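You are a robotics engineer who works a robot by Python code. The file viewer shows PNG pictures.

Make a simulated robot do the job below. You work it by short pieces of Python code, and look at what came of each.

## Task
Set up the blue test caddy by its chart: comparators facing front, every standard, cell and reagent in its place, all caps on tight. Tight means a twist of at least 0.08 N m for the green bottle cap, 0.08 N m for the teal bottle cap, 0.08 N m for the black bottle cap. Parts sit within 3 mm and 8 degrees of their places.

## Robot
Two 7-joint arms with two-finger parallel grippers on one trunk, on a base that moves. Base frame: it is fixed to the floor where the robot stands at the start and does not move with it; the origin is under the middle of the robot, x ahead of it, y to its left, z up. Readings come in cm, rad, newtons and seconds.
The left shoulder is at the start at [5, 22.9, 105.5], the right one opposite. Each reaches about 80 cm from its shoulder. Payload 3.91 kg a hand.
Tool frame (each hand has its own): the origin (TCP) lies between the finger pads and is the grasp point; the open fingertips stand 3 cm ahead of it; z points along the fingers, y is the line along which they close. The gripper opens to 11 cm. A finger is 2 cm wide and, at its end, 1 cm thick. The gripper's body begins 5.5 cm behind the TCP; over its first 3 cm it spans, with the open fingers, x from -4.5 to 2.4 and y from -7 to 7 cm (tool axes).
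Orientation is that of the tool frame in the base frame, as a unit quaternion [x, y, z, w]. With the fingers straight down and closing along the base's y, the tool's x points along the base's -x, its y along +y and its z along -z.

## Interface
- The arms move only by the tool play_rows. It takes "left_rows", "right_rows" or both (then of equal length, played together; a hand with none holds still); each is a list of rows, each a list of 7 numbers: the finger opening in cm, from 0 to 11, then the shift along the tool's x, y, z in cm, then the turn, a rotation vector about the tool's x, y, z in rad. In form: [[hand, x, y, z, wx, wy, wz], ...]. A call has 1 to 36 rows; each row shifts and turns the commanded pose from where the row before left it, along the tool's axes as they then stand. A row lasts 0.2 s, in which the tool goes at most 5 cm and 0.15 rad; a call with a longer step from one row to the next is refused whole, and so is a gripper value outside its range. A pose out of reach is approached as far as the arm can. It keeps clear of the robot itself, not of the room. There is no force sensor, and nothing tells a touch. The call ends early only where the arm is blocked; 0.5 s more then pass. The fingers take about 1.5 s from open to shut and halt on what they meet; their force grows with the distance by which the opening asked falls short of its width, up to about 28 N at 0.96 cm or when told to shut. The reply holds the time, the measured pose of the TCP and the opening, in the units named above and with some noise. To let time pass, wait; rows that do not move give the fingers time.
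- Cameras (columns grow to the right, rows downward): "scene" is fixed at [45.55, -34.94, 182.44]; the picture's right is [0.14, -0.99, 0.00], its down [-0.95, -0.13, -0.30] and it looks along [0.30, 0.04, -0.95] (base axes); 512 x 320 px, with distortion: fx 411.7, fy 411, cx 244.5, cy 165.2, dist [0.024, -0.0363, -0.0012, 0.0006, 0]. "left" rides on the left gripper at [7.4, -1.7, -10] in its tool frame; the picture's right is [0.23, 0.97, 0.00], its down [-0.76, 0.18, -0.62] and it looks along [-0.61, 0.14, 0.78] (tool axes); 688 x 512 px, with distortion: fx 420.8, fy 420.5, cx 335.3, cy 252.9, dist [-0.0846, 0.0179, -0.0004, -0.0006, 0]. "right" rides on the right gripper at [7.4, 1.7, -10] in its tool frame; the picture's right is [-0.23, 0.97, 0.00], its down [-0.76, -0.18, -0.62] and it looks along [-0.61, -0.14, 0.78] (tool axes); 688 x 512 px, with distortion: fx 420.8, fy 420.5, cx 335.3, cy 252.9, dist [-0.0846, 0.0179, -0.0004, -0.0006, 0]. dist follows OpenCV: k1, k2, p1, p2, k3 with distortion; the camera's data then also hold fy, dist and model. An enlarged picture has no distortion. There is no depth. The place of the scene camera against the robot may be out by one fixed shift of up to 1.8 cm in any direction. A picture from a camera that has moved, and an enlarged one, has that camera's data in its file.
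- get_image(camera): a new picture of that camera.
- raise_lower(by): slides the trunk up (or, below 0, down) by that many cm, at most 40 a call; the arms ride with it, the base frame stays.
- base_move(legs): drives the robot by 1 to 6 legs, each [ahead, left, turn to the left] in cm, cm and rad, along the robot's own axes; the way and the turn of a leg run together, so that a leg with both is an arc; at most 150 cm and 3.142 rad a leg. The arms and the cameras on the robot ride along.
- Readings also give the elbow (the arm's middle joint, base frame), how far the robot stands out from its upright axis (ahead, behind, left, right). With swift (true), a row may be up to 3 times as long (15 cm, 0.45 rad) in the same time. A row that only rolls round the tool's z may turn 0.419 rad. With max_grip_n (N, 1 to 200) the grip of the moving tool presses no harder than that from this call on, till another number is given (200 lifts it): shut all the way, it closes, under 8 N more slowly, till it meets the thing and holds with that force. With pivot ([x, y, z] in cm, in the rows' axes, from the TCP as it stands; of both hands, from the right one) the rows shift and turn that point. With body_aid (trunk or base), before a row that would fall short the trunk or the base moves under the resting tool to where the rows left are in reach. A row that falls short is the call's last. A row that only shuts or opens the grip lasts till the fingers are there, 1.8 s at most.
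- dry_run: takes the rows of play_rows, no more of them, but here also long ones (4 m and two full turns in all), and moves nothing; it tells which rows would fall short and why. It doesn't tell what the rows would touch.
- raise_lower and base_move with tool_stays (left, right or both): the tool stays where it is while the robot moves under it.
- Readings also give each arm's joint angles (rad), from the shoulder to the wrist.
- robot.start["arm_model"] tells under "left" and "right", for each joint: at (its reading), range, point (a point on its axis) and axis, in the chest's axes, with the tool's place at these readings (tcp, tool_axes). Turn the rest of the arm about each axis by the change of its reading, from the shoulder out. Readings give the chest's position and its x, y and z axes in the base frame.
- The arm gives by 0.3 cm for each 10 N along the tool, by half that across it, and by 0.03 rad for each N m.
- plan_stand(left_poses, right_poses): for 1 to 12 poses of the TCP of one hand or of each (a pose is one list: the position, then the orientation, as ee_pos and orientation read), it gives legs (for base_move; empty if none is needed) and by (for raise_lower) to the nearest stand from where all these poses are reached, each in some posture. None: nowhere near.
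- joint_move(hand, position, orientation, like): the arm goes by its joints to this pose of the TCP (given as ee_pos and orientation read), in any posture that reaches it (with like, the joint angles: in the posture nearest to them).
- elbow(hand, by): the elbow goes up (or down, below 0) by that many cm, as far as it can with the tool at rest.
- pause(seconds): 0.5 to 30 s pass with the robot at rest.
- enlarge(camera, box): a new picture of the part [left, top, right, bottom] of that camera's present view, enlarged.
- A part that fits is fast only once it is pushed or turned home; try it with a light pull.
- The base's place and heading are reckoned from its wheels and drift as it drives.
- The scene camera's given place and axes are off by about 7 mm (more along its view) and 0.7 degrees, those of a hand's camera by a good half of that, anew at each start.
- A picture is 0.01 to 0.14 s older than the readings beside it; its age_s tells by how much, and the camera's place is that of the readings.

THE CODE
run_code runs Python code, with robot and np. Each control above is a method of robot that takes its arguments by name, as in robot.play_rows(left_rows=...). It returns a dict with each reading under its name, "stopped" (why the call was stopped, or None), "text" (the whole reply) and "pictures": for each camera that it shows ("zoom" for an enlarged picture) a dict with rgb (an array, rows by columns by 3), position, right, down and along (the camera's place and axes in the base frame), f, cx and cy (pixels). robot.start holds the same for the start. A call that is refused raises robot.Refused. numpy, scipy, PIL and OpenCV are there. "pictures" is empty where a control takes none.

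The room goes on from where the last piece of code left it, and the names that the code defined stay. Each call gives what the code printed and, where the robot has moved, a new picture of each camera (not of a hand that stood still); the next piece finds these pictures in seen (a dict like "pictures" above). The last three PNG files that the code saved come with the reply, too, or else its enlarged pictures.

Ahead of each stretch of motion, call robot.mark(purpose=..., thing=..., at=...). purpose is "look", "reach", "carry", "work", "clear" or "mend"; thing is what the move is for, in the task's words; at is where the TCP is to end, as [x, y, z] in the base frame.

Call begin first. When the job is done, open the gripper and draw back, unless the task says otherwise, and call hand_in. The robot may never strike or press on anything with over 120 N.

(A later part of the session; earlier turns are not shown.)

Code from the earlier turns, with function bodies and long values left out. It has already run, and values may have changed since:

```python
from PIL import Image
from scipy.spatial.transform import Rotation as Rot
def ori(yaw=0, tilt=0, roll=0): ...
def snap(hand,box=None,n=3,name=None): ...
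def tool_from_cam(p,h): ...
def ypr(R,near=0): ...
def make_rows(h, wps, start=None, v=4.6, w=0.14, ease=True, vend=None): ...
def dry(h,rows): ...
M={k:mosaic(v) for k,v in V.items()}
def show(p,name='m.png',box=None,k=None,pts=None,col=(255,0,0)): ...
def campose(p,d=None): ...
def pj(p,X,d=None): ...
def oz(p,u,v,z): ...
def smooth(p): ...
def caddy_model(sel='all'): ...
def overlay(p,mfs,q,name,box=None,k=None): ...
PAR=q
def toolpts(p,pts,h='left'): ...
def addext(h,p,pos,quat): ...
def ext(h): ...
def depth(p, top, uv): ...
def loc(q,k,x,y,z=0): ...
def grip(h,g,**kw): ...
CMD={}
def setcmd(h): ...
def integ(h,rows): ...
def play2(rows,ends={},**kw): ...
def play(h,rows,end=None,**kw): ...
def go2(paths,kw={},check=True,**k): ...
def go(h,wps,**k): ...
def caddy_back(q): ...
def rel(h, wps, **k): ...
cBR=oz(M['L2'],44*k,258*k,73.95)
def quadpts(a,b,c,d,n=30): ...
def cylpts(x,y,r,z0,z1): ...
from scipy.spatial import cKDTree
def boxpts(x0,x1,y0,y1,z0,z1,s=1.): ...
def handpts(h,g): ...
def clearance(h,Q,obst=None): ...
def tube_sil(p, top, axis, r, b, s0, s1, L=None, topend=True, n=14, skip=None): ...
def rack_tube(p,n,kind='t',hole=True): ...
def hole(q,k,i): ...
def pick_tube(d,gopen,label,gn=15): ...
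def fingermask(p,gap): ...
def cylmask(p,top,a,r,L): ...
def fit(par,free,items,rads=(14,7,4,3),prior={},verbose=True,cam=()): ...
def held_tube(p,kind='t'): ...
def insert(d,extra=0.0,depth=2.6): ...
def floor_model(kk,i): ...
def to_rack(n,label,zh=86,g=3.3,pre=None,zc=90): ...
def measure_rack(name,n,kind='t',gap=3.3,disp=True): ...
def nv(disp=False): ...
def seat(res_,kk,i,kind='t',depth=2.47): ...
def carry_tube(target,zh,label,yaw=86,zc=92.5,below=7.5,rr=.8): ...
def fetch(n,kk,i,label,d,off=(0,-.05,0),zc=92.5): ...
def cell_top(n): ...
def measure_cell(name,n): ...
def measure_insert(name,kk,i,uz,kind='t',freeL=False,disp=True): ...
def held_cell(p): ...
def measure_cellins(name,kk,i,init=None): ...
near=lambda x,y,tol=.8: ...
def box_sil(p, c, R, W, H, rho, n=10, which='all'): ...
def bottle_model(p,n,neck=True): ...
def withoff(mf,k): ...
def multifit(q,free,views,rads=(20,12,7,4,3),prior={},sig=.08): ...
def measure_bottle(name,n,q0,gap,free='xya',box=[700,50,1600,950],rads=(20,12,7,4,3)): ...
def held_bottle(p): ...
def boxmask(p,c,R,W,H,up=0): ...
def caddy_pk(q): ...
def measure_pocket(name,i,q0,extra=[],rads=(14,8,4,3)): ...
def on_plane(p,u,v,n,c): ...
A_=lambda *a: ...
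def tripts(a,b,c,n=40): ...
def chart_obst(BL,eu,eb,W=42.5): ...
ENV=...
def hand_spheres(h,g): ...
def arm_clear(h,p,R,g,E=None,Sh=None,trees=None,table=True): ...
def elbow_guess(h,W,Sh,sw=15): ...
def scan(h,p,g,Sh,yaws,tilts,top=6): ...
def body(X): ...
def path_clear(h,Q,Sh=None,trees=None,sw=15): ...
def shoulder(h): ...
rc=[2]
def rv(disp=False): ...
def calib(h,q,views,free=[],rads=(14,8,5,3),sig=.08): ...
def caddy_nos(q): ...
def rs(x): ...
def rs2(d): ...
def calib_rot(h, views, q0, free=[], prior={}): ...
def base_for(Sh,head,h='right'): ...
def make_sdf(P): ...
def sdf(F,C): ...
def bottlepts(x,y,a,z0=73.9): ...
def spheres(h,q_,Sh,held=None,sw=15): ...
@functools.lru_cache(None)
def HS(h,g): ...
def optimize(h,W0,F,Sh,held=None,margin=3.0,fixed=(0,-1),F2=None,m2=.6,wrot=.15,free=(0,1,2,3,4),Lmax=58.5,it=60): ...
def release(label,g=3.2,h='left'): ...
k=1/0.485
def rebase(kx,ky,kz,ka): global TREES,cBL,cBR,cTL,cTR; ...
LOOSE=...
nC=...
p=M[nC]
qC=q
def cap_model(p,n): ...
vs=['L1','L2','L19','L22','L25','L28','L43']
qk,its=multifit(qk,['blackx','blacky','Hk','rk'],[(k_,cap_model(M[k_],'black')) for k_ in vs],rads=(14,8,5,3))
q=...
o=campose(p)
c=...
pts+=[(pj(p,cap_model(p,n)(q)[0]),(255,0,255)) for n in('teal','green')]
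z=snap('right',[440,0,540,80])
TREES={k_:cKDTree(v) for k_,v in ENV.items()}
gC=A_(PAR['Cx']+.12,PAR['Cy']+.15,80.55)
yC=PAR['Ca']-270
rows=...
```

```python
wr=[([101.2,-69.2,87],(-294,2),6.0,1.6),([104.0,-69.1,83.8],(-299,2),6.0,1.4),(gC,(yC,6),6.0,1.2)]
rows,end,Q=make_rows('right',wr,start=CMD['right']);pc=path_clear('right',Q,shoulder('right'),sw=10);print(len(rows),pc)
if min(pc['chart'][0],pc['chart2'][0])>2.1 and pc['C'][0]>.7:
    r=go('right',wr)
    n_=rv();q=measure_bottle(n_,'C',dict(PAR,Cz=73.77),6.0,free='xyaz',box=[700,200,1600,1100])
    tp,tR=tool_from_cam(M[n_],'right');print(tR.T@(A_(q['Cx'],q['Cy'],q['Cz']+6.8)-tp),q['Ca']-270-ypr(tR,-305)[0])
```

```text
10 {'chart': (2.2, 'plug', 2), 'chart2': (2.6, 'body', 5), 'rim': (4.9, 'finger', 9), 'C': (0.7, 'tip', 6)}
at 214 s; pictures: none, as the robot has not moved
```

```python
wr=[([101.2,-69.3,87],(-294,2),6.4,1.6),([104.2,-69.1,83.9],(-300,2),6.4,1.4),(gC,(yC,6),6.0,1.2)]
rows,end,Q=make_rows('right',wr,start=CMD['right']);pc=path_clear('right',Q,shoulder('right'),sw=10);print(len(rows),pc)
if min(pc['chart'][0],pc['chart2'][0])>2.1 and pc['C'][0]>.75:
    r=go('right',wr)
    n_=rv();q=measure_bottle(n_,'C',dict(PAR,Cz=73.77),6.0,free='xyaz',box=[700,200,1600,1100])
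    tp,tR=tool_from_cam(M[n_],'right');print(tR.T@(A_(q['Cx'],q['Cy'],q['Cz']+6.8)-tp),q['Ca']-270-ypr(tR,-305)[0])
```

```text
10 {'chart': (2.3, 'plug', 2), 'chart2': (2.5, 'body', 5), 'rim': (4.9, 'finger', 9), 'C': (1.0, 'tip', 3)}
right t 216.2 cmd [105.22 -68.51  80.55] [-305.74    6.     -0.  ] | cam-cmd [-0.22  0.12  0.04] ee-cmd [-0.3   0.12  0.01] dang [-0.03 -0.18  0.08] gap 5.96 q [1.75, 1.08, -2.13, 1.0, -1.22, 1.2, 2.63] trunk 105.54
Cx=105.171  Cy=-68.466  Ca=-37.777  Cz=73.764 | n,px [(68, 0.31)]
[-0.03922738 -0.18364568  0.02882997] -2.010682925824085
at 216 s; pictures: scene, right, b.png
```

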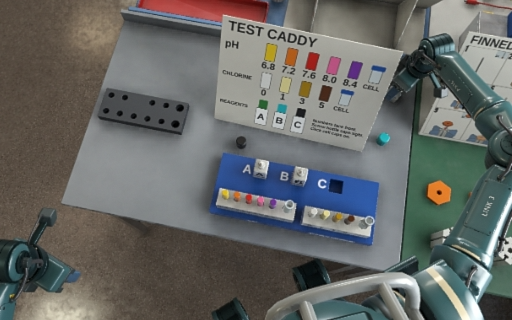

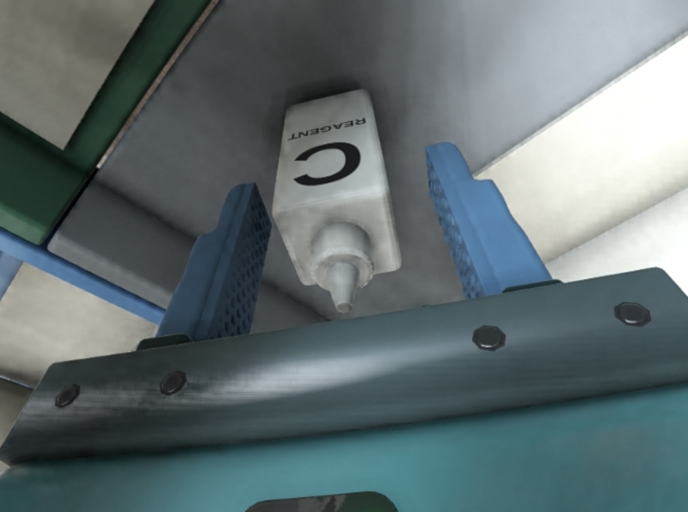

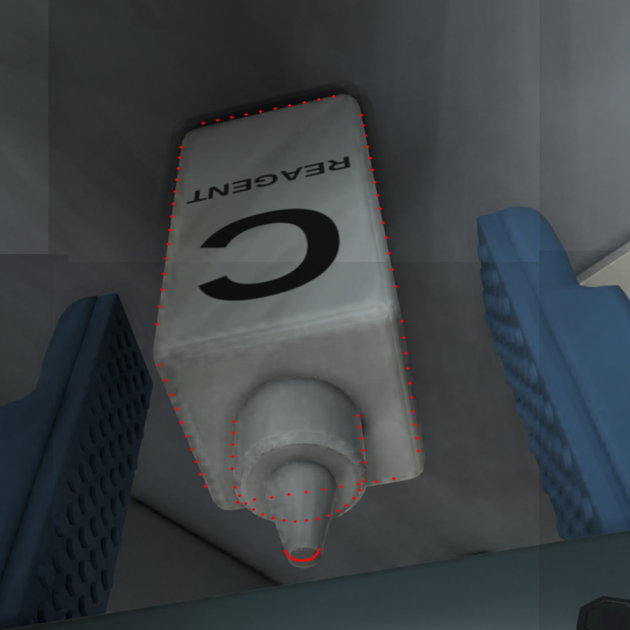

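```python
r=play('right',[[0,0,0,0,0,0,0]],max_grip_n=15)
n_=rv();p=M[n_];p['mask']=fingermask(p,3.3);hb=held_bottle(p);tp,tR=tool_from_cam(p,'right')
q=dict(PAR);q.update(vx=-.2,vy=0,vz=-.2,va=0,vb=0,vc=0,vR0=ori(0,6).T@np.eye(3))
best=None
for vx in(-.35,-.2,-.05):
    q['vx']=vx;qq,_=fit(q,['vx','vy','vz','va','vb','vc'],[(p,hb)],rads=(14,8,5,3),prior=dict(va=(0,.5),vb=(0,.3),vc=(0,.5)))
    c,R=hb.geom(qq);print((c-R[:,2]*PAR['Hb']).round(2),np.degrees(R[:2,2]).round(2))
    if vx==-.2: qCh=qq
show(p,'b.png',[700,200,1600,1100],.8,pj(p,hb(qCh)[0]))
```

```text
right t 217.8 cmd [105.22 -68.51  80.55] [-305.74    6.     -0.  ] | cam-cmd [-0.11 -0.08  0.02] ee-cmd [-0.28  0.12  0.05] dang [0.15 0.2  0.1 ] gap 3.39 q [1.75, 1.08, -2.13, 1.0, -1.22, 1.19, 2.63] trunk 105.54
vx=-0.035  vy=0.026  vz=-0.520  va=-0.186  vb=0.167  vc=0.333 | n,px [(35, 0.15)]
[105.08 -68.6   74.16] [-0.09  0.02]
vx=-0.008  vy=0.004  vz=-0.222  va=-0.072  vb=0.040  vc=-0.187 | n,px [(73, 0.22)]
[105.1  -68.58  73.86] [-0.07 -0.15]
vx=-0.008  vy=0.004  vz=-0.222  va=-0.072  vb=0.040  vc=-0.186 | n,px [(73, 0.22)]
[105.1  -68.58  73.86] [-0.07 -0.15]
at 218 s; pictures: scene, right, b.png
```

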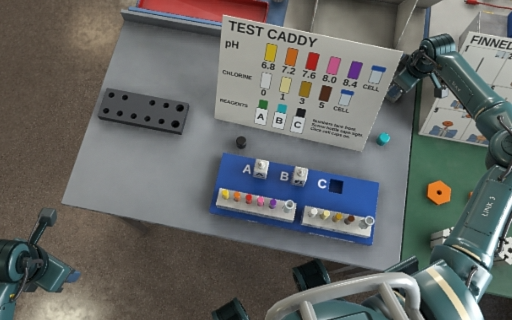

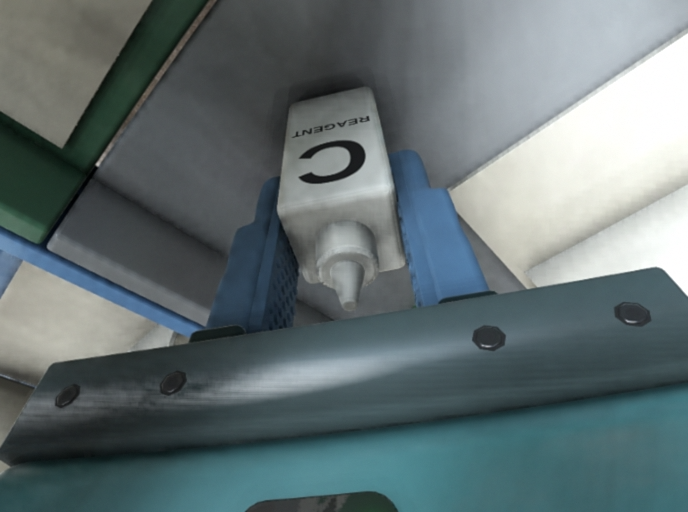

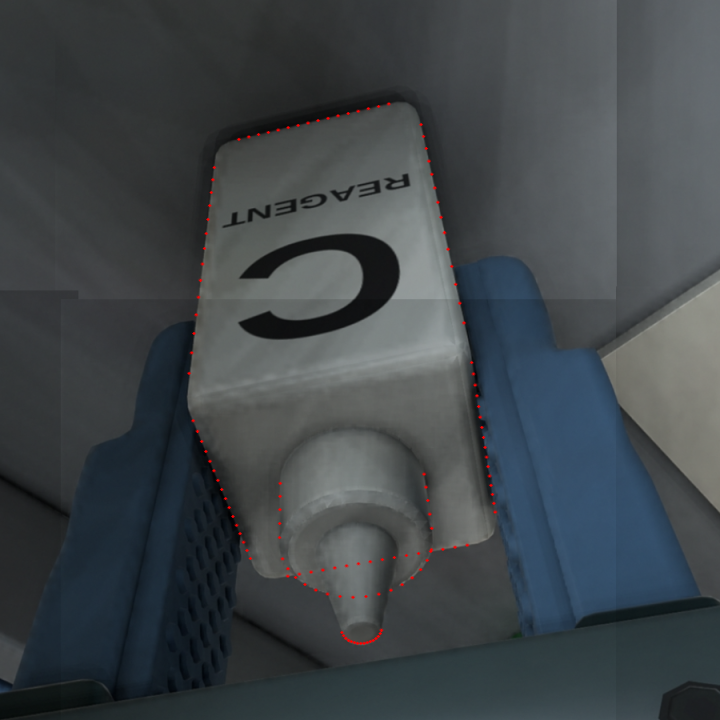

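```python
pk=loc(PAR,'k',10,PAR['py']);yP=PAR['ka']-90;tg=A_(pk[0],pk[1],84.55);print(pk)
TREES.pop('C',None)
wr=[([104.3,-69.1,83.9],(-300,3),0,1.3),([101.2,-69.3,87],(-294,2),0,1.6),([95,-69.5,89.5],(-285,4),0,2.5),([85,-66,90.5],(-245,6),0,3),(tg+[1.5,-1.5,3],(yP-6,6),0,3),(tg,(yP,6),0,1.5)]
rows,end,Q=make_rows('right',wr,start=CMD['right']);Q[:,6]=3.4;pc=path_clear('right',Q,shoulder('right'),sw=10);print(len(rows),pc)
if min(pc['chart'][0],pc['chart2'][0])>2.0:
    robot.mark(purpose='carry',thing='reagent bottle C',at=[round(tg[0],1),round(tg[1],1),81.8])
    r=go('right',wr)
    if r:
        nP=rv();q,d,dy=measure_pocket(nP,1,dict(qCh,**{k_:PAR[k_] for k_ in('kx','ky','kz','ka')}),rads=(20,14,8,4,3))
```

```text
[ 75.20850028 -54.14555892  76.8       ]
24 {'chart': (2.3, 'plug', 5), 'chart2': (2.4, 'body', 2), 'rim': (5.9, 'finger', 0), 'cells': (6.9, 'finger', 23), 'AB': (5.2, 'finger', 23)}
right t 223.0 cmd [ 75.21 -54.15  84.55] [-183.64    6.      0.  ] | cam-cmd [ 0.05 -0.01 -0.14] ee-cmd [-0.25  0.1  -0.11] dang [-0.08 -0.13  0.15] gap 3.39 q [2.02, 1.14, -2.15, 2.19, -1.41, 1.32, 1.63] trunk 105.17
vx=-0.002  vy=0.004  vz=-0.230  va=-0.032  vb=0.075  vc=-0.204 | n,px [(72, 0.18)]
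kx=71.039  ky=-43.868  kz=76.741  ka=-93.740 | n,px [(163, 0.17)]
bottom [ 75.31 -54.18  77.71] pocket [ 75.32 -54.18  76.74] d [ 0.01  0.   -0.97] dyaw 0.16 lean [-0.2   0.13]
at 223 s; pictures: scene, right, a.png
```

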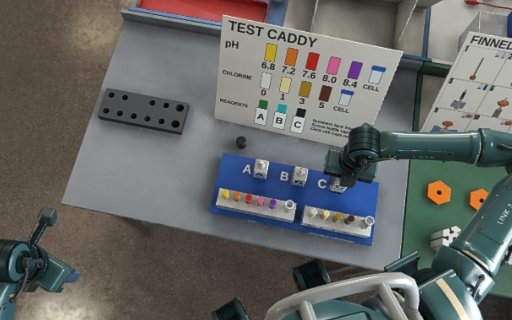

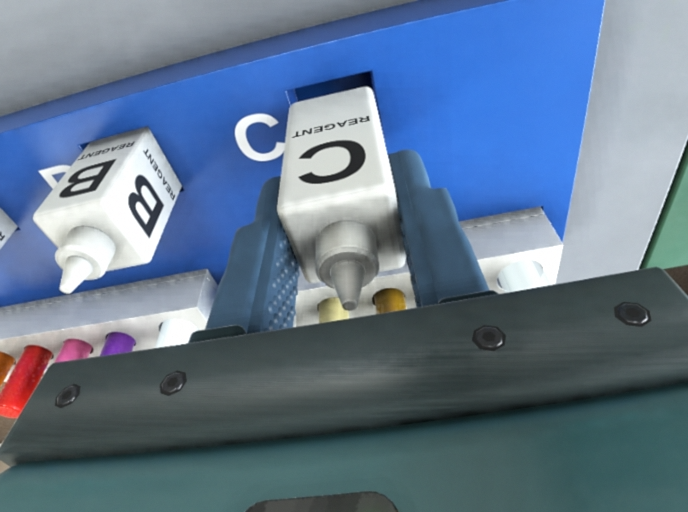

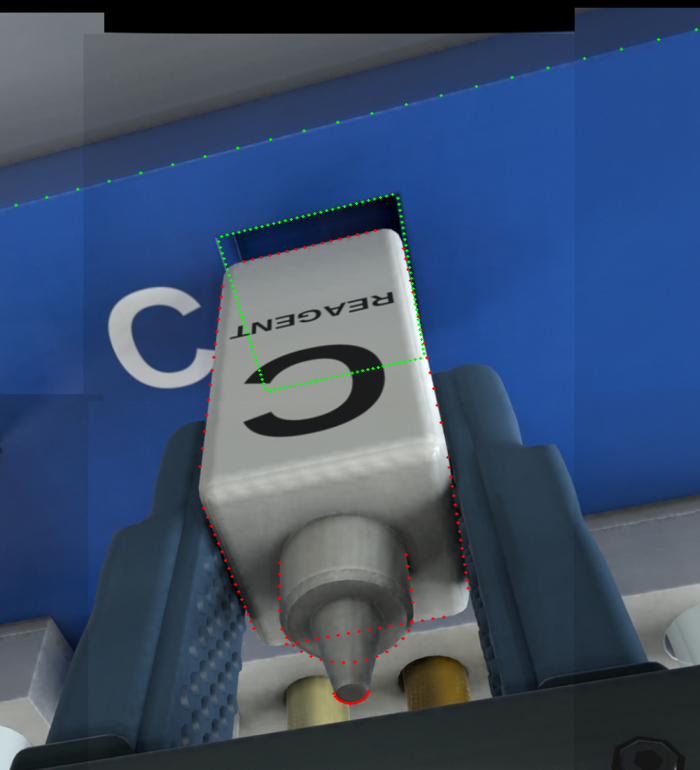

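```python
r=rel('right',[([d[0],d[1],-.6],dy,0,.7),([d[0],d[1],d[2]-1.83],dy,0,.9)])
q2,d2,dy2=measure_pocket(rv(),1,q)
```

```text
right t 224.5 cmd [ 75.22 -54.14  81.75] [-183.48    6.     -0.  ] | cam-cmd [ 0.12 -0.06  0.07] ee-cmd [-0.13  0.17  0.17] dang [-0.31 -0.06  0.05] gap 3.39 q [1.9, 1.14, -2.12, 2.17, -1.5, 1.28, 1.64] trunk 105.57
vx=-0.005  vy=0.003  vz=-0.231  va=-0.019  vb=0.047  vc=-0.220 | n,px [(56, 0.28)]
kx=70.986  ky=-43.896  kz=76.742  ka=-93.634 | n,px [(122, 0.15)]
bottom [ 75.38 -54.21  75.11] pocket [ 75.29 -54.19  76.74] d [-0.09  0.02  1.63] dyaw 0.37 lean [-0.1   0.04]
at 224 s; pictures: scene, right, a.png
```

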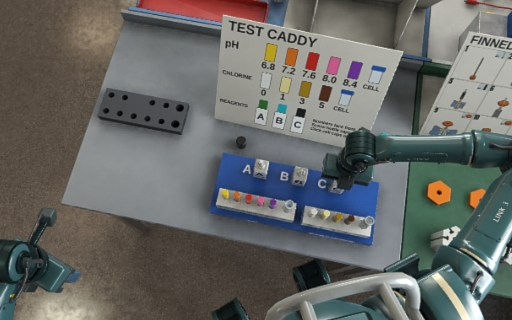

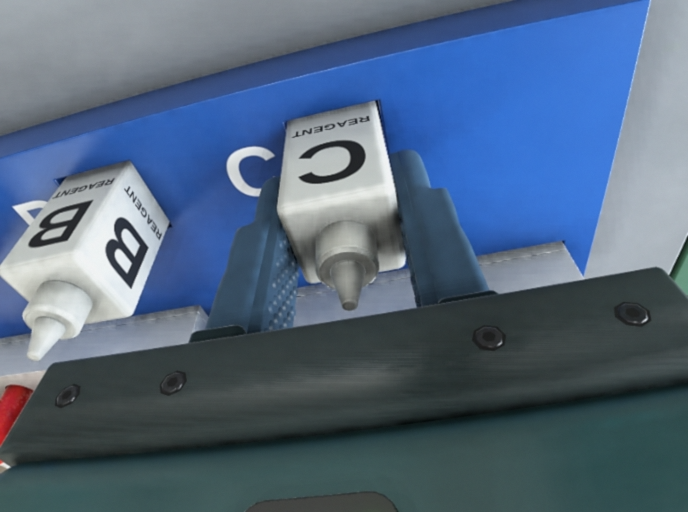

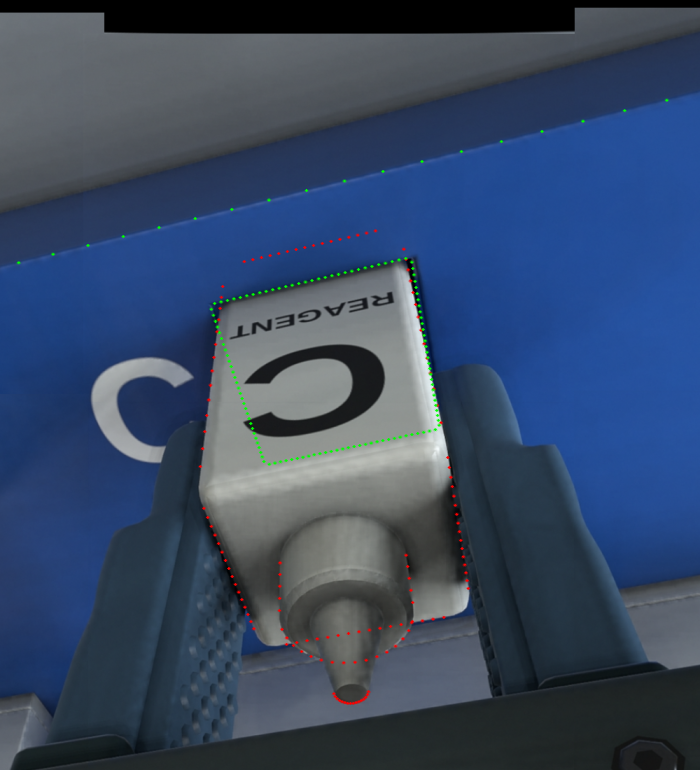

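```python
ENV['Cb']=bottlepts(75.25,-54.17,-3.7,75.0)
ENV['chart']=ENV['chart']+[-.35,.2,0]
TREES={k_:cKDTree(v) for k_,v in ENV.items() if k_ not in('teal',)}
Sh=shoulder('right');print(Sh,LOOSE)
c=oz(M['R8'],188*k,510*k,76.9);qq=dict(PAR,blackx=c[0],blacky=c[1],blackz=73.72);qq,_=fit(qq,['blackx','blacky'],[(M['R8'],cap_model(M['R8'],'black'))],rads=(14,8,5,3));LOOSE['black'][:2]=qq['blackx'],qq['blacky']
for n in('teal','black'):
    print(n)
    for y in range(-300,61,15):
        R=ori(y);p_=LOOSE[n]*[1,1,0]+[0,0,77.9];E,L=elbow_guess('right',p_-19*R[:,2],Sh,15);c=arm_clear('right',p_,R,4.2,E,Sh)
        print(y,min((v[0],k_,v[1]) for k_,v in c.items()),end=' ')
    print()
```

```text
[ 48.88231 -68.12132 105.57508] {'teal': array([ 90.65239316, -66.27339831,  73.75      ]), 'green': array([110.85976179, -55.90408217,  73.75      ]), 'black': array([ 84.71458954, -27.36187034,  73.75      ]), 'blue1': array([112.98637337, -24.99623321,  73.75      ]), 'blue2': array([111.64936558, -37.61456948,  73.75      ])}
blackx=84.508  blacky=-27.829 | n,px [(34, 0.29)]
teal
-300 (0.8, 'chart', 'plug') -285 (0.8, 'chart', 'plug') -270 (0.4, 'chart', 'plug') -255 (0.8, 'chart', 'plug') -240 (0.0, 'chart', 'body') -225 (-0.5, 'chart', 'body') -210 (-0.1, 'chart', 'body') -195 (-0.4, 'chart', 'body') -180 (-0.5, 'chart', 'body') -165 (0.6, 'chart', 'body') -150 (0.7, 'chart', 'cam') -135 (-0.7, 'chart', 'cam') -120 (-2.1, 'chart', 'cam') -105 (-0.8, 'chart', 'cam') -90 (1.1, 'chart', 'cam') -75 (0.9, 'chart', 'body') -60 (0.0, 'chart', 'body') -45 (-0.5, 'chart', 'body') -30 (-0.1, 'chart', 'body') -15 (-0.4, 'chart', 'body') 0 (-0.5, 'chart', 'body') 15 (0.6, 'chart', 'body') 30 (0.8, 'chart', 'plug') 45 (0.4, 'chart', 'plug') 60 (0.8, 'chart', 'plug') 
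black
-300 (2.9, 'chart', 'tip') -285 (2.9, 'chart', 'tip') -270 (2.9, 'chart', 'tip') -255 (2.5, 'AB', 'body') -240 (2.7, 'AB', 'body') -225 (2.7, 'AB', 'body') -210 (2.5, 'AB', 'body') -195 (3.1, 'AB', 'body') -180 (3.1, 'chart', 'cam') -165 (3.2, 'chart', 'cam') -150 (3.5, 'chart', 'tip') -135 (3.1, 'chart', 'tip') -120 (2.9, 'chart', 'tip') -105 (2.9, 'chart', 'tip') -90 (2.9, 'chart', 'tip') -75 (2.5, 'AB', 'body') -60 (2.7, 'AB', 'body') -45 (2.7, 'AB', 'body') -30 (2.5, 'AB', 'body') -15 (3.1, 'AB', 'body') 0 (4.1, 'AB', 'body') 15 (4.0, 'chart', 'tip') 30 (3.4, 'AB', 'cam') 45 (2.7, 'AB', 'cam') 60 (2.9, 'chart', 'tip')
at 224 s; pictures: none, as the robot has not moved
```

```python
release('reagent bottle C',5.3,'right')
p0=CMD['right'][0];b=LOOSE['black'];gp=A_(b[0],b[1],77.6)
wr=[(p0+[0,0,6.8],(-183,5),5.3,2.5),([80,-44,91],(-140,1),5),(gp+[-.5,-2,10.5],(-98,0),4.4),(gp+[0,0,4.6],(-95,0),4.4,2.2)]
rows,end,Q=make_rows('right',wr,start=CMD['right']);print(len(rows),path_clear('right',Q[3:],shoulder('right')))
robot.mark(purpose='reach',thing='black bottle cap',at=gp.round(1).tolist())
r=go('right',wr)
def measure_cap(name,n,gap,h='right',z0=73.74,box=[700,50,1600,950]):
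    p=M[name];p['mask']=fingermask(p,gap);q=dict(PAR);q.update({n+'x':LOOSE[n][0],n+'y':LOOSE[n][1],n+'z':z0});mf=cap_model(p,n)
    q,_=fit(q,[n+'x',n+'y'],[(p,mf)],rads=(24,14,8,5,3));q2,_=fit(q,[n+'x',n+'y',n+'z','rk'],[(p,mf)],rads=(5,3))
    show(p,'b.png',box,.8,pj(p,mf(q)[0]));return A_(q[n+'x'],q[n+'y'],z0)
if r:
    n_=rv();c=measure_cap(n_,'black',4.4);tp,tR=tool_from_cam(M[n_],'right');d=c+[0,0,PAR['Hk']+.7]-tp;print(d)
```

```text
right t 225.2 cmd [ 75.22 -54.14  81.75] [-183.48    6.     -0.  ] | cam-cmd [ 0.19  0.09 -0.06] ee-cmd [-0.02  0.13 -0.09] dang [-0.08  0.05  0.13] gap 5.29 q [1.9, 1.14, -2.12, 2.17, -1.5, 1.28, 1.63] trunk 105.56
18 {'chart': (5.0, 'tip', 14), 'cells': (7.1, 'tip', 0), 'AB': (3.5, 'tip', 3), 'Cb': (2.4, 'tip', 0)}
right t 229.3 cmd [ 84.51 -27.83  82.2 ] [-95.  -0.   0.] | cam-cmd [0.26 0.28 0.  ] ee-cmd [-0.01  0.17 -0.11] dang [-0.08  0.18  0.02] gap 4.39 q [1.64, 0.27, -1.87, 1.09, -1.38, 1.36, -0.08] trunk 105.58
blackx=84.583  blacky=-27.509 | n,px [(38, 0.87)]
blackx=84.614  blacky=-27.425  blackz=73.935  rk=1.297 | n,px [(40, 0.75)]
[-0.18728246  0.03792635 -4.63432947]
at 229 s; pictures: scene, right, b.png
```

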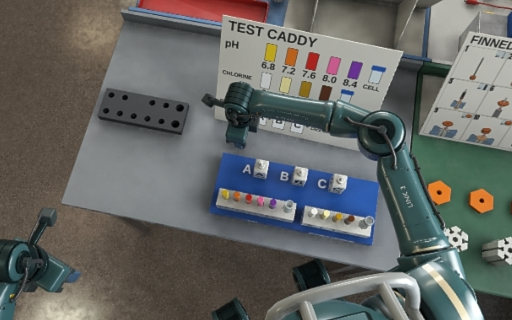

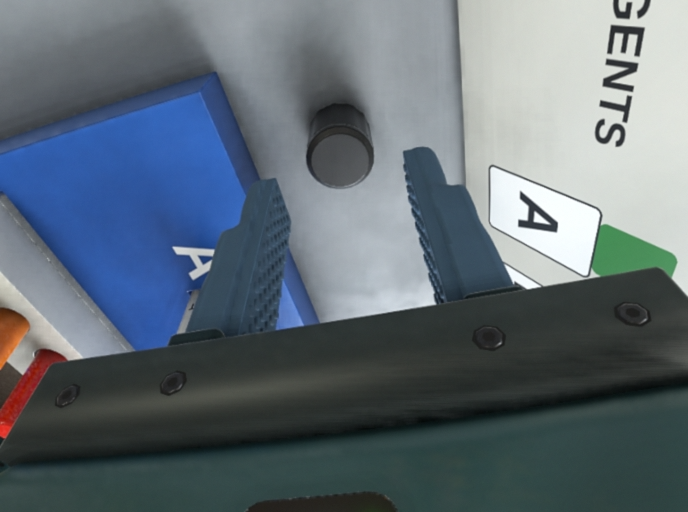

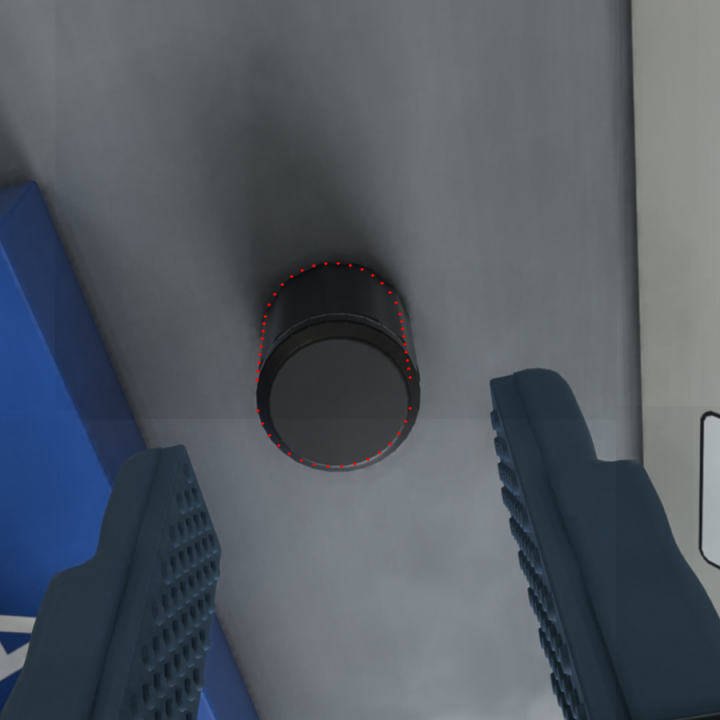

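```python
def circ3(c,a,r,n=24,f0=None,half=None,o=None):
    a=np.array(a,float)
    if o is None: e1=np.cross(a,[1,0.01,0])
    else: v=np.array(c)-o;e1=v-a*(v@a)
    e1=e1/np.linalg.norm(e1);e2=np.cross(a,e1)
    t=(np.linspace(0,2*np.pi,n,endpoint=False) if half is None else f0+np.linspace(-half,half,n))[:,None]
    return np.array(c)+r*(e1*np.cos(t)+e2*np.sin(t)),-e1*np.sin(t)+e2*np.cos(t)
def cap_edges(p,top,a,q,pre='k',sides=True,half=1.45):
    o=campose(p)[0];a=np.array(a,float);top=np.array(top,float);r=q['r'+pre];H=q['H'+pre]
    parts=[circ3(top,a,q['f'+pre],28,o=o),circ3(top-a*q['c'+pre],a,q['s'+pre],16,0,half,o),circ3(top-a*H,a,r,16,np.pi,1.2,o)]
    if sides: parts.append(tube_sil(p,top,a,r,.1,.35*H,H-.1,topend=False,n=6))
    return np.vstack([x for x,_ in parts]),np.vstack([t for _,t in parts])
def cap_model(p,n,pre='k'):
    return lambda q:cap_edges(p,[q[n+'x'],q[n+'y'],q.get(n+'z',q['z0'])+q['H'+pre]],[0,0,1],q,pre)
z=snap('right',[285,90,400,200]);nK=n_
q=dict(PAR,blackx=84.66,blacky=-27.55,blackz=73.74,rk=1.4,sk=1.38,fk=1.17,ck=.2,Hk=3.1)
q,_=fit(q,['blackx','blacky','rk','sk','fk','Hk'],[(z,cap_model(z,'black'))],rads=(10,6,4,3))
show(z,'a.png',None,1.5,pj(z,cap_model(z,'black')(q)[0]))
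q2=dict(q,tealx=90.65,tealy=-66.27,tealz=73.77,greenx=110.86,greeny=-55.9,greenz=73.77)
q2,_=fit(q2,['tealx','tealy','tealz','greenx','greeny','greenz'],[(M['R9'],cap_model(M['R9'],n)) for n in('teal','green')],rads=(8,5,3))
overlay(M['R9'],[cap_model(M['R9'],'teal')],q2,'b.png',[1430,10,1750,290],2)
```

```text
blackx=84.622  blacky=-27.666  rk=1.431  sk=1.406  fk=1.166  Hk=2.989 | n,px [(67, 0.27)]
tealx=90.614  tealy=-66.028  tealz=73.618  greenx=111.149  greeny=-55.522  greenz=73.581 | n,px [(66, 0.5), (66, 0.49)]
at 229 s; pictures: a.png, b.png
```

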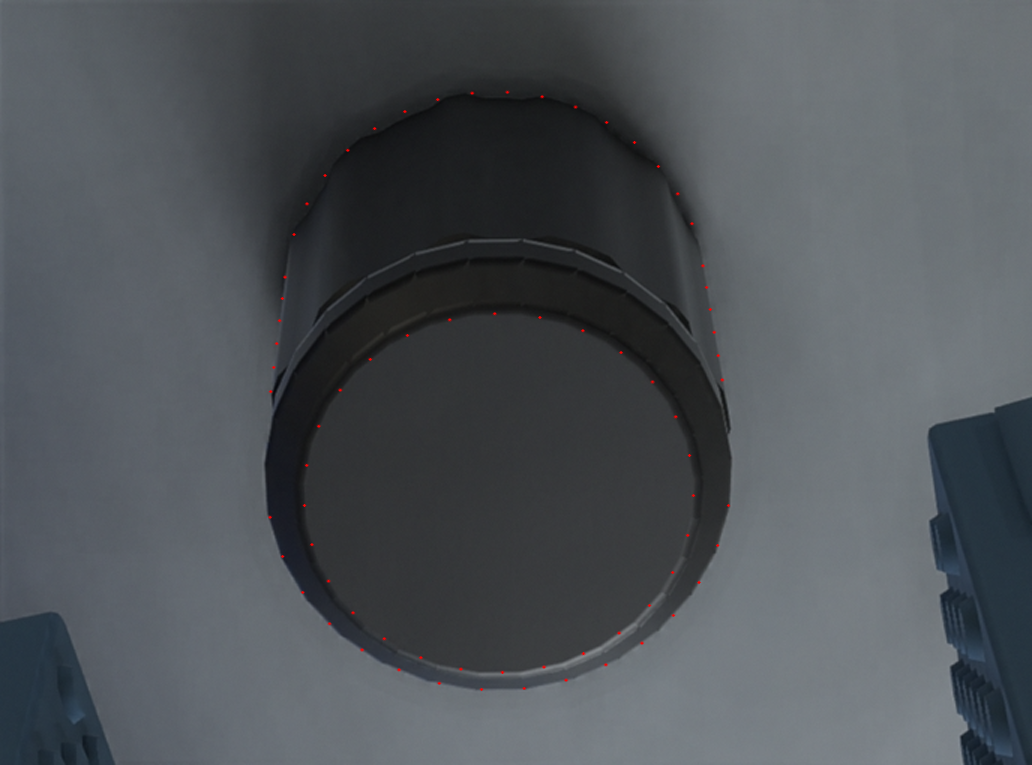

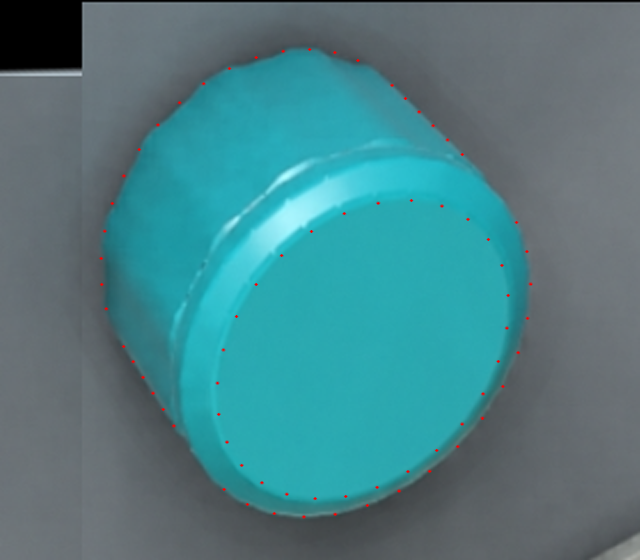

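```python
PAR.update(rk=1.42,sk=1.395,fk=1.157,ck=.2,Hk=3.0)
LOOSE['teal'][:2]=90.62,-66.15;LOOSE['green'][:2]=110.95,-55.8
q=dict(PAR,blackx=84.62,blacky=-27.62,blackz=73.8);q,_=fit(q,['blackx','blacky','blackz'],[(z,cap_model(z,'black'))],rads=(6,4,3))
tp,tR=tool_from_cam(M[nK],'right');d=A_(q['blackx'],q['blacky'],q['blackz']+3.7)-tp;print(d)
r=rel('right',[(d*[1,1,.3],0,4.4,1.5),(d,0,4.4,1.5)])
r=play('right',[[0,0,0,0,0,0,0]],max_grip_n=12)
def held_cap(p,pre='k',a0=(0,0,-1),sides=False):
    tp,tR=tool_from_cam(p,p['hand'])
    def geom(q):
        a=Rot.from_rotvec(np.radians([q['ub'],q['ua'],0])).as_matrix()@np.array(a0,float);return tp+tR@np.array([q['ux'],q['uy'],q['uz']]),tR@a
    def mf(q): return cap_edges(p,*geom(q),q,pre,sides=sides,half=.9)
    mf.geom=geom;return mf
z=snap('right',[265,130,415,280]);hc=held_cap(z)
qK=dict(PAR,ux=0,uy=0,uz=.7,ua=0,ub=0)
qK,_=fit(qK,['ux','uy','uz','ua','ub'],[(z,hc)],rads=(16,10,6,4,3),prior=dict(ua=(0,.3),ub=(0,.3)))
show(z,'a.png',None,1.5,pj(z,hc(qK)[0]))
```

```text
blackx=84.638  blacky=-27.610  blackz=73.849 | n,px [(69, 0.28)]
[-0.13229918 -0.06299936 -4.65375024]
right t 230.7 cmd [ 84.38 -27.89  77.55] [-95.  -0.   0.] | cam-cmd [ 0.17  0.2  -0.08] ee-cmd [0.08 0.05 0.04] dang [-0.21  0.18  0.1 ] gap 4.39 q [1.57, 0.25, -1.9, 1.07, -1.42, 1.29, -0.09] trunk 105.58
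right t 232.1 cmd [ 84.38 -27.89  77.55] [-95.  -0.   0.] | cam-cmd [ 0.17  0.21 -0.08] ee-cmd [0.07 0.05 0.03] dang [-0.2   0.17  0.11] gap 2.68 q [1.57, 0.25, -1.9, 1.07, -1.42, 1.29, -0.09] trunk 105.58
ux=0.075  uy=-0.011  uz=0.764  ua=-0.081  ub=0.056 | n,px [(54, 0.28)]
at 232 s; pictures: scene, right, a.png
```

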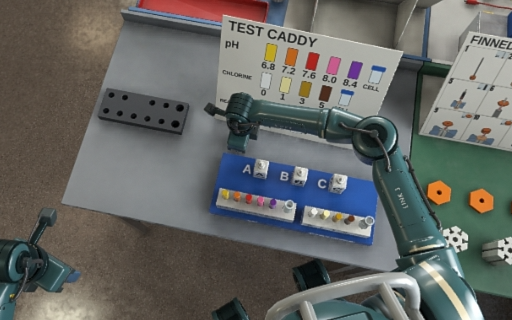

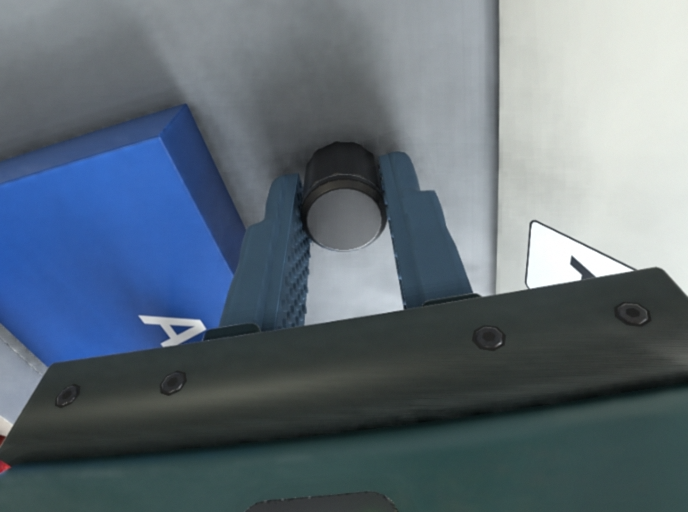

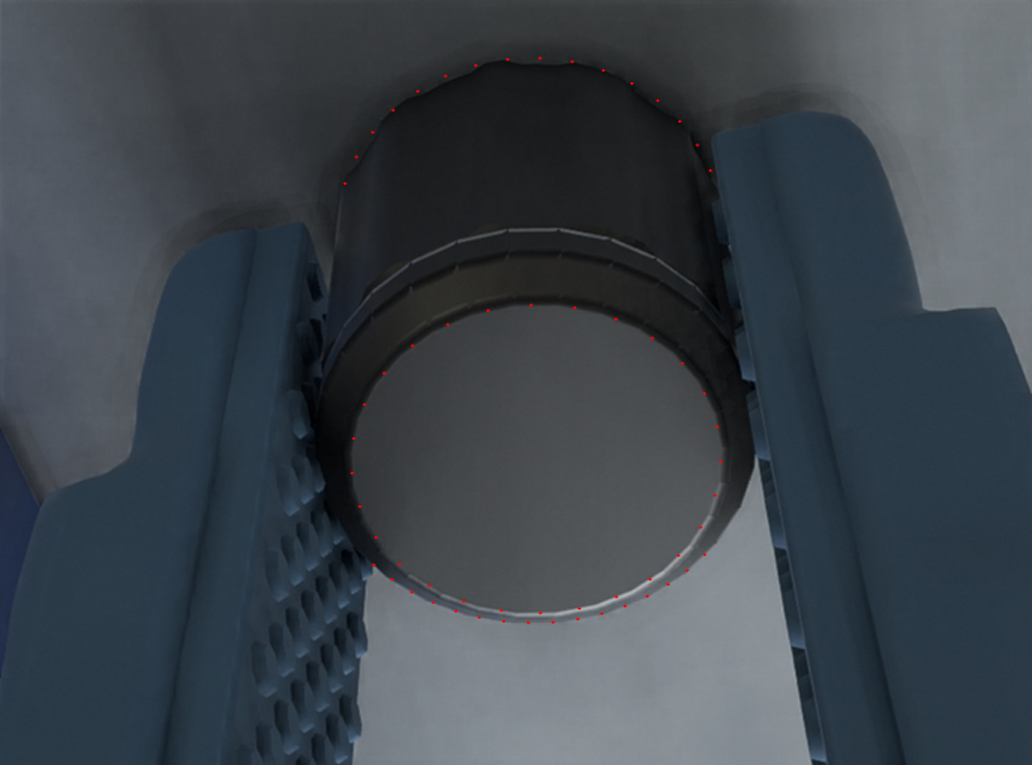

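```python
PAR.update(Cx=75.3,Cy=-54.17,Ca=-3.7,Cz=74.95)
p0=CMD['right'][0];tg=A_(75.25,-54.2,89.0)
wr=[(p0+[0,0,4],-94,0,2.2),(p0+[-.5,-3,11.5],-70,0),([80,-44,92.5],10,0),(tg+[.3,.6,2.2],64,0),(tg,70,0,1.5)]
rows,end,Q=make_rows('right',wr,start=CMD['right']);Q[:,6]=2.7;print(len(rows),path_clear('right',Q,shoulder('right')))
robot.mark(purpose='carry',thing='black bottle cap',at=[75.3,-54.2,86.2])
r=go('right',wr)
def measure_neck(name,n,qK,a0=(0,0,-1),rads=(16,10,6,4,3),box=[265,130,415,280],h='right',disp=True):
    p=M[name];z=snap(h,box);hc=held_cap(z,a0=a0)
    qK,_=fit(qK,['ux','uy','uz','ua','ub'],[(z,hc)],rads=(10,6,4,3),prior=dict(ua=(qK['ua'],.3),ub=(qK['ub'],.3)))
    top,a=hc.geom(qK);p['mask']=fingermask(p,2.7)|cylmask(p,top,a,1.45,3.0)
    q=dict(PAR);mf=bottle_model(p,n)
    q,_=fit(q,[n+c for c in 'xyza'],[(p,mf)],rads=rads,prior={n+'z':(PAR[n+'z'],.08),n+'a':(PAR[n+'a'],3)})
    sh=A_(q[n+'x'],q[n+'y'],q[n+'z']+q['Hb']);bot=top-a*3.0
    print('cap bottom',bot.round(2),'shoulder',sh.round(2),'d',(sh-bot).round(2),'lean',np.degrees(a[:2]).round(2))
    if disp: show(p,'a.png',[750,0,1550,900],.85,[(pj(p,hc(qK)[0]),(255,0,0)),(pj(p,mf(q)[0]),(0,255,0))])
    return qK,q,sh-bot
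if r: qK,q,d=measure_neck(rv(),'C',qK)
```

```text
25 {'chart': (3.6, 'tip', 0), 'cells': (6.7, 'tip', 24), 'AB': (3.1, 'body', 0), 'Cb': (2.1, 'tip', 24)}
right t 237.6 cmd [ 75.25 -54.2   89.  ] [70. -0.  0.] | cam-cmd [-0.24  0.08  0.09] ee-cmd [-0.13  0.1   0.08] dang [-0.25  0.18  0.06] gap 2.68 q [1.79, 1.2, -1.72, 2.25, -1.48, 1.56, -2.71] trunk 105.52
ux=0.190  uy=-0.022  uz=0.671  ua=-0.524  ub=0.238 | n,px [(41, 0.99)]
Cx=75.390  Cy=-53.803  Cz=74.919  Ca=-9.046 | n,px [(41, 0.55)]
cap bottom [ 74.99 -54.27  85.42] shoulder [ 75.39 -53.8   81.85] d [ 0.4   0.47 -3.57] lean [-0.41 -0.6 ]
at 238 s; pictures: scene, right, a.png
```

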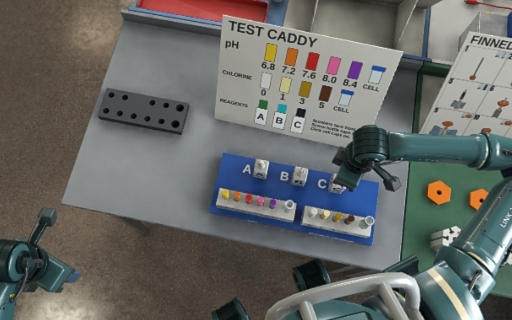

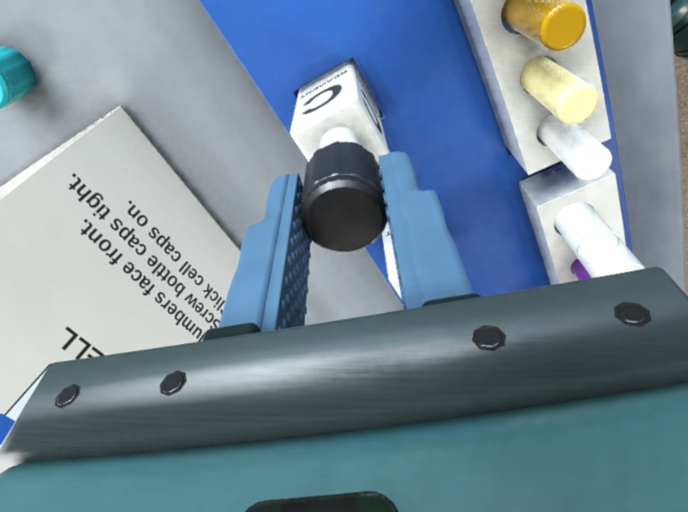

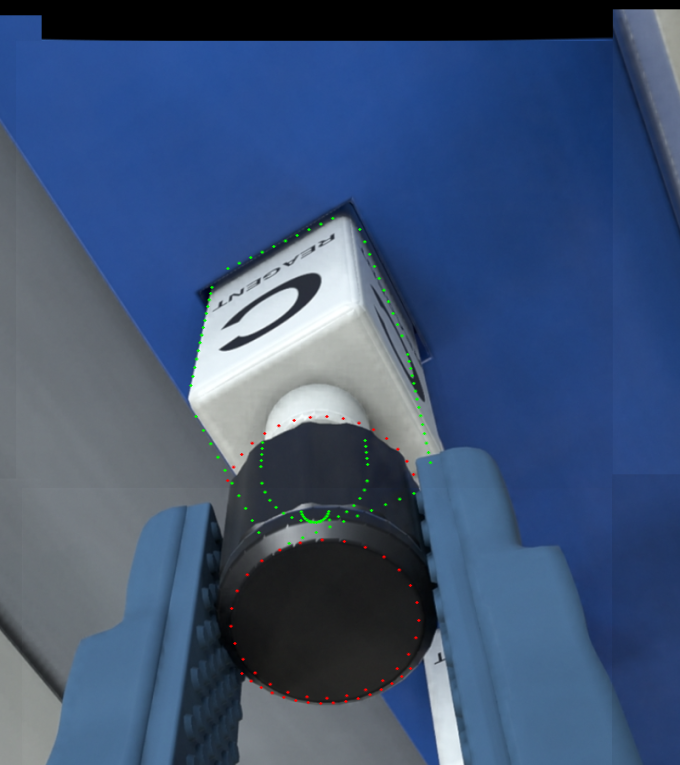

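```python
def bottle_top(p,n,neck=True):
    def mf(q):
        R=Rot.from_euler('z',q[n+'a'],degrees=True).as_matrix();c=A_(q[n+'x'],q[n+'y'],q[n+'z']+q['Hb'])
        P,T=box_sil(p,c,R,q['Wb'],4.6,q['rho'],n=14)
        low=(P[:,2]<c[2]-4.2)&(np.abs(T[:,2])<.5);P=P.copy();P[low]+=[1e5,0,-1e3]
        if neck:
            a=circ3(c+[0,0,.02],[0,0,1],q['rn'],16,np.pi,1.3,campose(p)[0]);P=np.vstack([P,a[0]]);T=np.vstack([T,a[1]])
        return P,T
    return mf
def measure_neck(name,n,qK,a0=(0,0,-1),rads=(16,10,6,4,3),box=[265,130,415,280],h='right',disp=True,refit=False,init=None,neck=True):
    p=M[name];hc=held_cap(p,a0=a0)
    if refit:
        z=snap(h,box);qK,_=fit(qK,['ux','uy','uz','ua','ub'],[(z,held_cap(z,a0=a0))],rads=(5,3),prior=dict(ua=(qK['ua'],.2),ub=(qK['ub'],.2)))
    top,a=hc.geom(qK);base=fingermask(p,2.7)|cylmask(p,top,a,1.45,3.0)
    q=dict(PAR);q.update(init or {});mf=bottle_top(p,n,neck);smooth(p)
    R=Rot.from_euler('z',q[n+'a'],degrees=True).as_matrix()
    pk=dict(p);pk['mask']=base.copy()
    for b_ in 'ABC': pk['mask']|=boxmask(p,A_(q[b_+'x'],q[b_+'y'],q[n+'z']+q['Hb']),R,3.5,5.1,2.5)
    q,_=fit(q,['kx','ky','kz','ka'],[(pk,caddy_pk)],rads=(20,12,6,3),prior=dict(kz=(PAR['kz'],.1),ka=(PAR['ka'],.3)))
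    c=loc(q,'k',dict(A=-10,B=0,C=10)[n],q['py']);q.update({n+'x':c[0],n+'y':c[1],n+'z':c[2]-1.8});p['mask']=base
    q,_=fit(q,[n+c for c in 'xyza'],[(p,mf)],rads=rads,prior={n+'z':(c[2]-1.8,.05),n+'a':(q['ka']+90,2)})
    sh=A_(q[n+'x'],q[n+'y'],q[n+'z']+q['Hb']);bot=top-a*3.0
    print('cap bottom',bot.round(2),'shoulder',sh.round(2),'pocket',c.round(2),'d',(sh-bot).round(2),'lean',np.degrees(a[:2]).round(2))
    if disp: show(p,'a.png',[750,100,1550,950],.9,[(pj(p,hc(qK)[0]),(255,0,0)),(pj(p,mf(q)[0]),(0,255,0)),(pj(p,caddy_pk(q)[0]),(255,255,0))])
    return qK,q,sh-bot
qK=dict(PAR,ux=.075,uy=-.011,uz=.764,ua=-.08,ub=.056)
qK,q,d=measure_neck('R%d'%rc[0],'C',qK,rads=(10,6,4,3))
```

```text
kx=77.873  ky=65.784  kz=76.800  ka=-93.639 | n,px []
Cx=82.175  Cy=55.491  Cz=75.000  Ca=-3.639 | n,px []
cap bottom [ 75.   -54.18  85.33] shoulder [82.18 55.49 81.93] pocket [82.18 55.49 76.8 ] d [  7.18 109.67  -3.39] lean [-0.09 -0.24]
at 238 s; pictures: a.png
```

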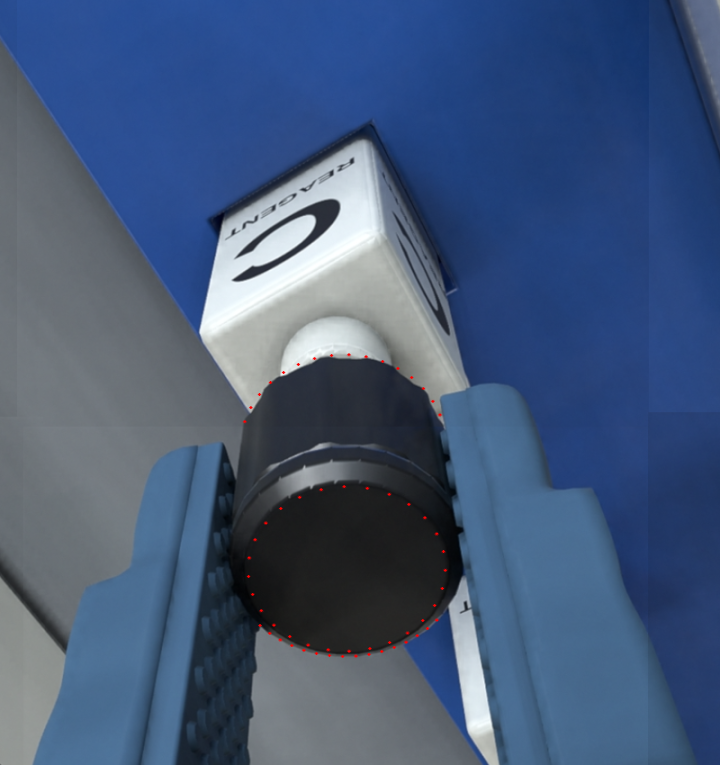

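```python
for b_,x_ in dict(A=-10,B=0,C=10).items():
    c=loc(PAR,'k',x_,PAR['py']);PAR.update({b_+'x':c[0],b_+'y':c[1],b_+'z':c[2]-1.8,b_+'a':PAR['ka']+90})
_boxmask=boxmask
def boxmask(p,c,R,W,H,up=0):
    o,Rc_=campose(p)
    if min((np.array(c)+[0,0,z_]-o)@Rc_[:,2] for z_ in(-H,up))<4: return np.zeros(p['rgb'].shape[:2],'u1')
    return _boxmask(p,c,R,W,H,up)
qK,q,d=measure_neck('R%d'%rc[0],'C',qK,rads=(10,6,4,3))
```

```text
kx=-134643.785  ky=-2090521.141  kz=76.800  ka=-93.639 | n,px []
Cx=-134639.483  Cy=-2090531.434  Cz=75.000  Ca=-3.639 | n,px []
cap bottom [ 75.   -54.18  85.33] shoulder [ -134639.48 -2090531.43       81.93] pocket [ -134639.48 -2090531.43       76.8 ] d [ -134714.48 -2090477.26       -3.39] lean [-0.09 -0.24]
at 238 s; pictures: a.png
```

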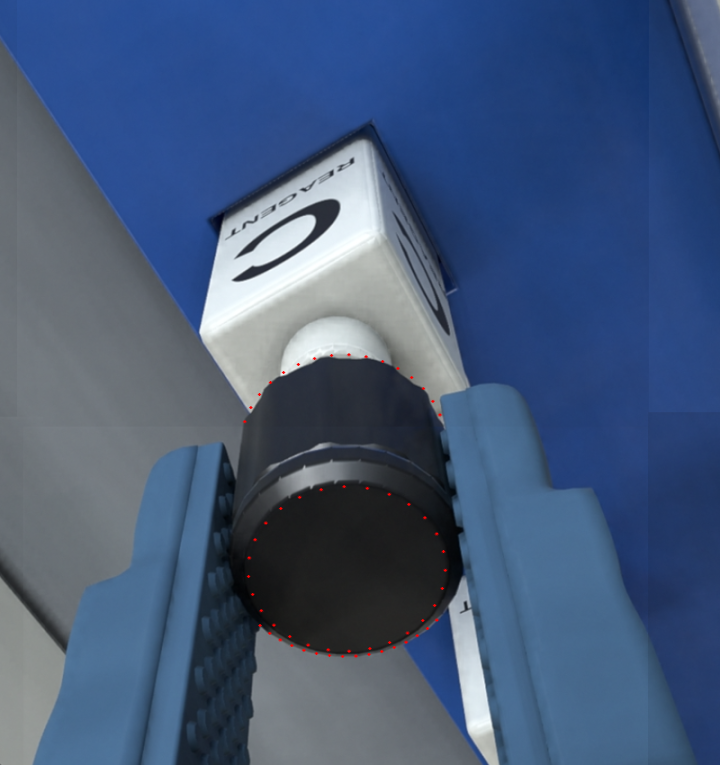

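```python
def measure_neck(name,n,qK,a0=(0,0,-1),rads=(12,8,5,3),box=[265,130,415,280],h='right',disp=True,refit=False,init=None,neck=True):
    p=M[name];hc=held_cap(p,a0=a0)
    if refit:
        z=snap(h,box);qK,_=fit(qK,['ux','uy','uz','ua','ub'],[(z,held_cap(z,a0=a0))],rads=(5,3),prior=dict(ua=(qK['ua'],.2),ub=(qK['ub'],.2)))
    top,a=hc.geom(qK);base=fingermask(p,2.7)|cylmask(p,top,a,1.45,3.0)
    q=dict(PAR);q.update(init or {});mf=bottle_top(p,n,neck);smooth(p);p['mask']=base
    pr={n+'x':(q[n+'x'],.4),n+'y':(q[n+'y'],.4),n+'z':(q[n+'z'],.1),n+'a':(q[n+'a'],2)}
    q,_=fit(q,[n+c for c in 'xyza'],[(p,mf)],rads=(20,)+tuple(rads),prior=pr,verbose=False)
    R=Rot.from_euler('z',q[n+'a'],degrees=True).as_matrix();i=dict(A=-10,B=0,C=10)[n]
    pk=dict(p);pk['mask']=base.copy();c=loc(q,'k',i,q['py']);sh=A_(q[n+'x']-c[0],q[n+'y']-c[1],0)
    q.update(kx=q['kx']+sh[0],ky=q['ky']+sh[1])
    for b_ in 'ABC': pk['mask']|=boxmask(p,A_(PAR[b_+'x']+sh[0],PAR[b_+'y']+sh[1],q[n+'z']+q['Hb']),R,3.1,5.0,2.5)
    def both(q):
        q=dict(q);q[n+'z']=q['kz']-1.8;return mf(q)
    pr=dict(kx=(q['kx'],.2),ky=(q['ky'],.2),kz=(PAR['kz'],.15),ka=(PAR['ka'],.3));pr[n+'a']=(q['ka']+90,2)
    q,_=fit(q,['kx','ky','kz','ka',n+'x',n+'y',n+'a'],[(pk,caddy_pk),(p,both)],rads=(8,5,3),prior=pr);q[n+'z']=q['kz']-1.8
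    c=loc(q,'k',i,q['py']);sh=A_(q[n+'x'],q[n+'y'],q[n+'z']+q['Hb']);bot=top-a*3.0
    print('cap bottom',bot.round(2),'shoulder',sh.round(2),'pocket',c.round(2),'d',(sh-bot).round(2),'lean',np.degrees(a[:2]).round(2))
    if disp: show(p,'a.png',[750,100,1550,950],.9,[(pj(p,hc(qK)[0]),(255,0,0)),(pj(p,mf(q)[0]),(0,255,0)),(pj(p,caddy_pk(q)[0]),(255,255,0))])
    return qK,q,sh-bot
qK,q,d=measure_neck('R%d'%rc[0],'C',qK)
```

```text
kx=71.046  ky=-43.482  kz=76.196  ka=-93.670  Cx=75.342  Cy=-53.766  Ca=0.820 | n,px [(86, 0.19), (41, 0.4)]
cap bottom [ 75.   -54.18  85.33] shoulder [ 75.34 -53.77  81.33] pocket [ 75.34 -53.78  76.2 ] d [ 0.34  0.41 -4.  ] lean [-0.09 -0.24]
at 238 s; pictures: a.png
```

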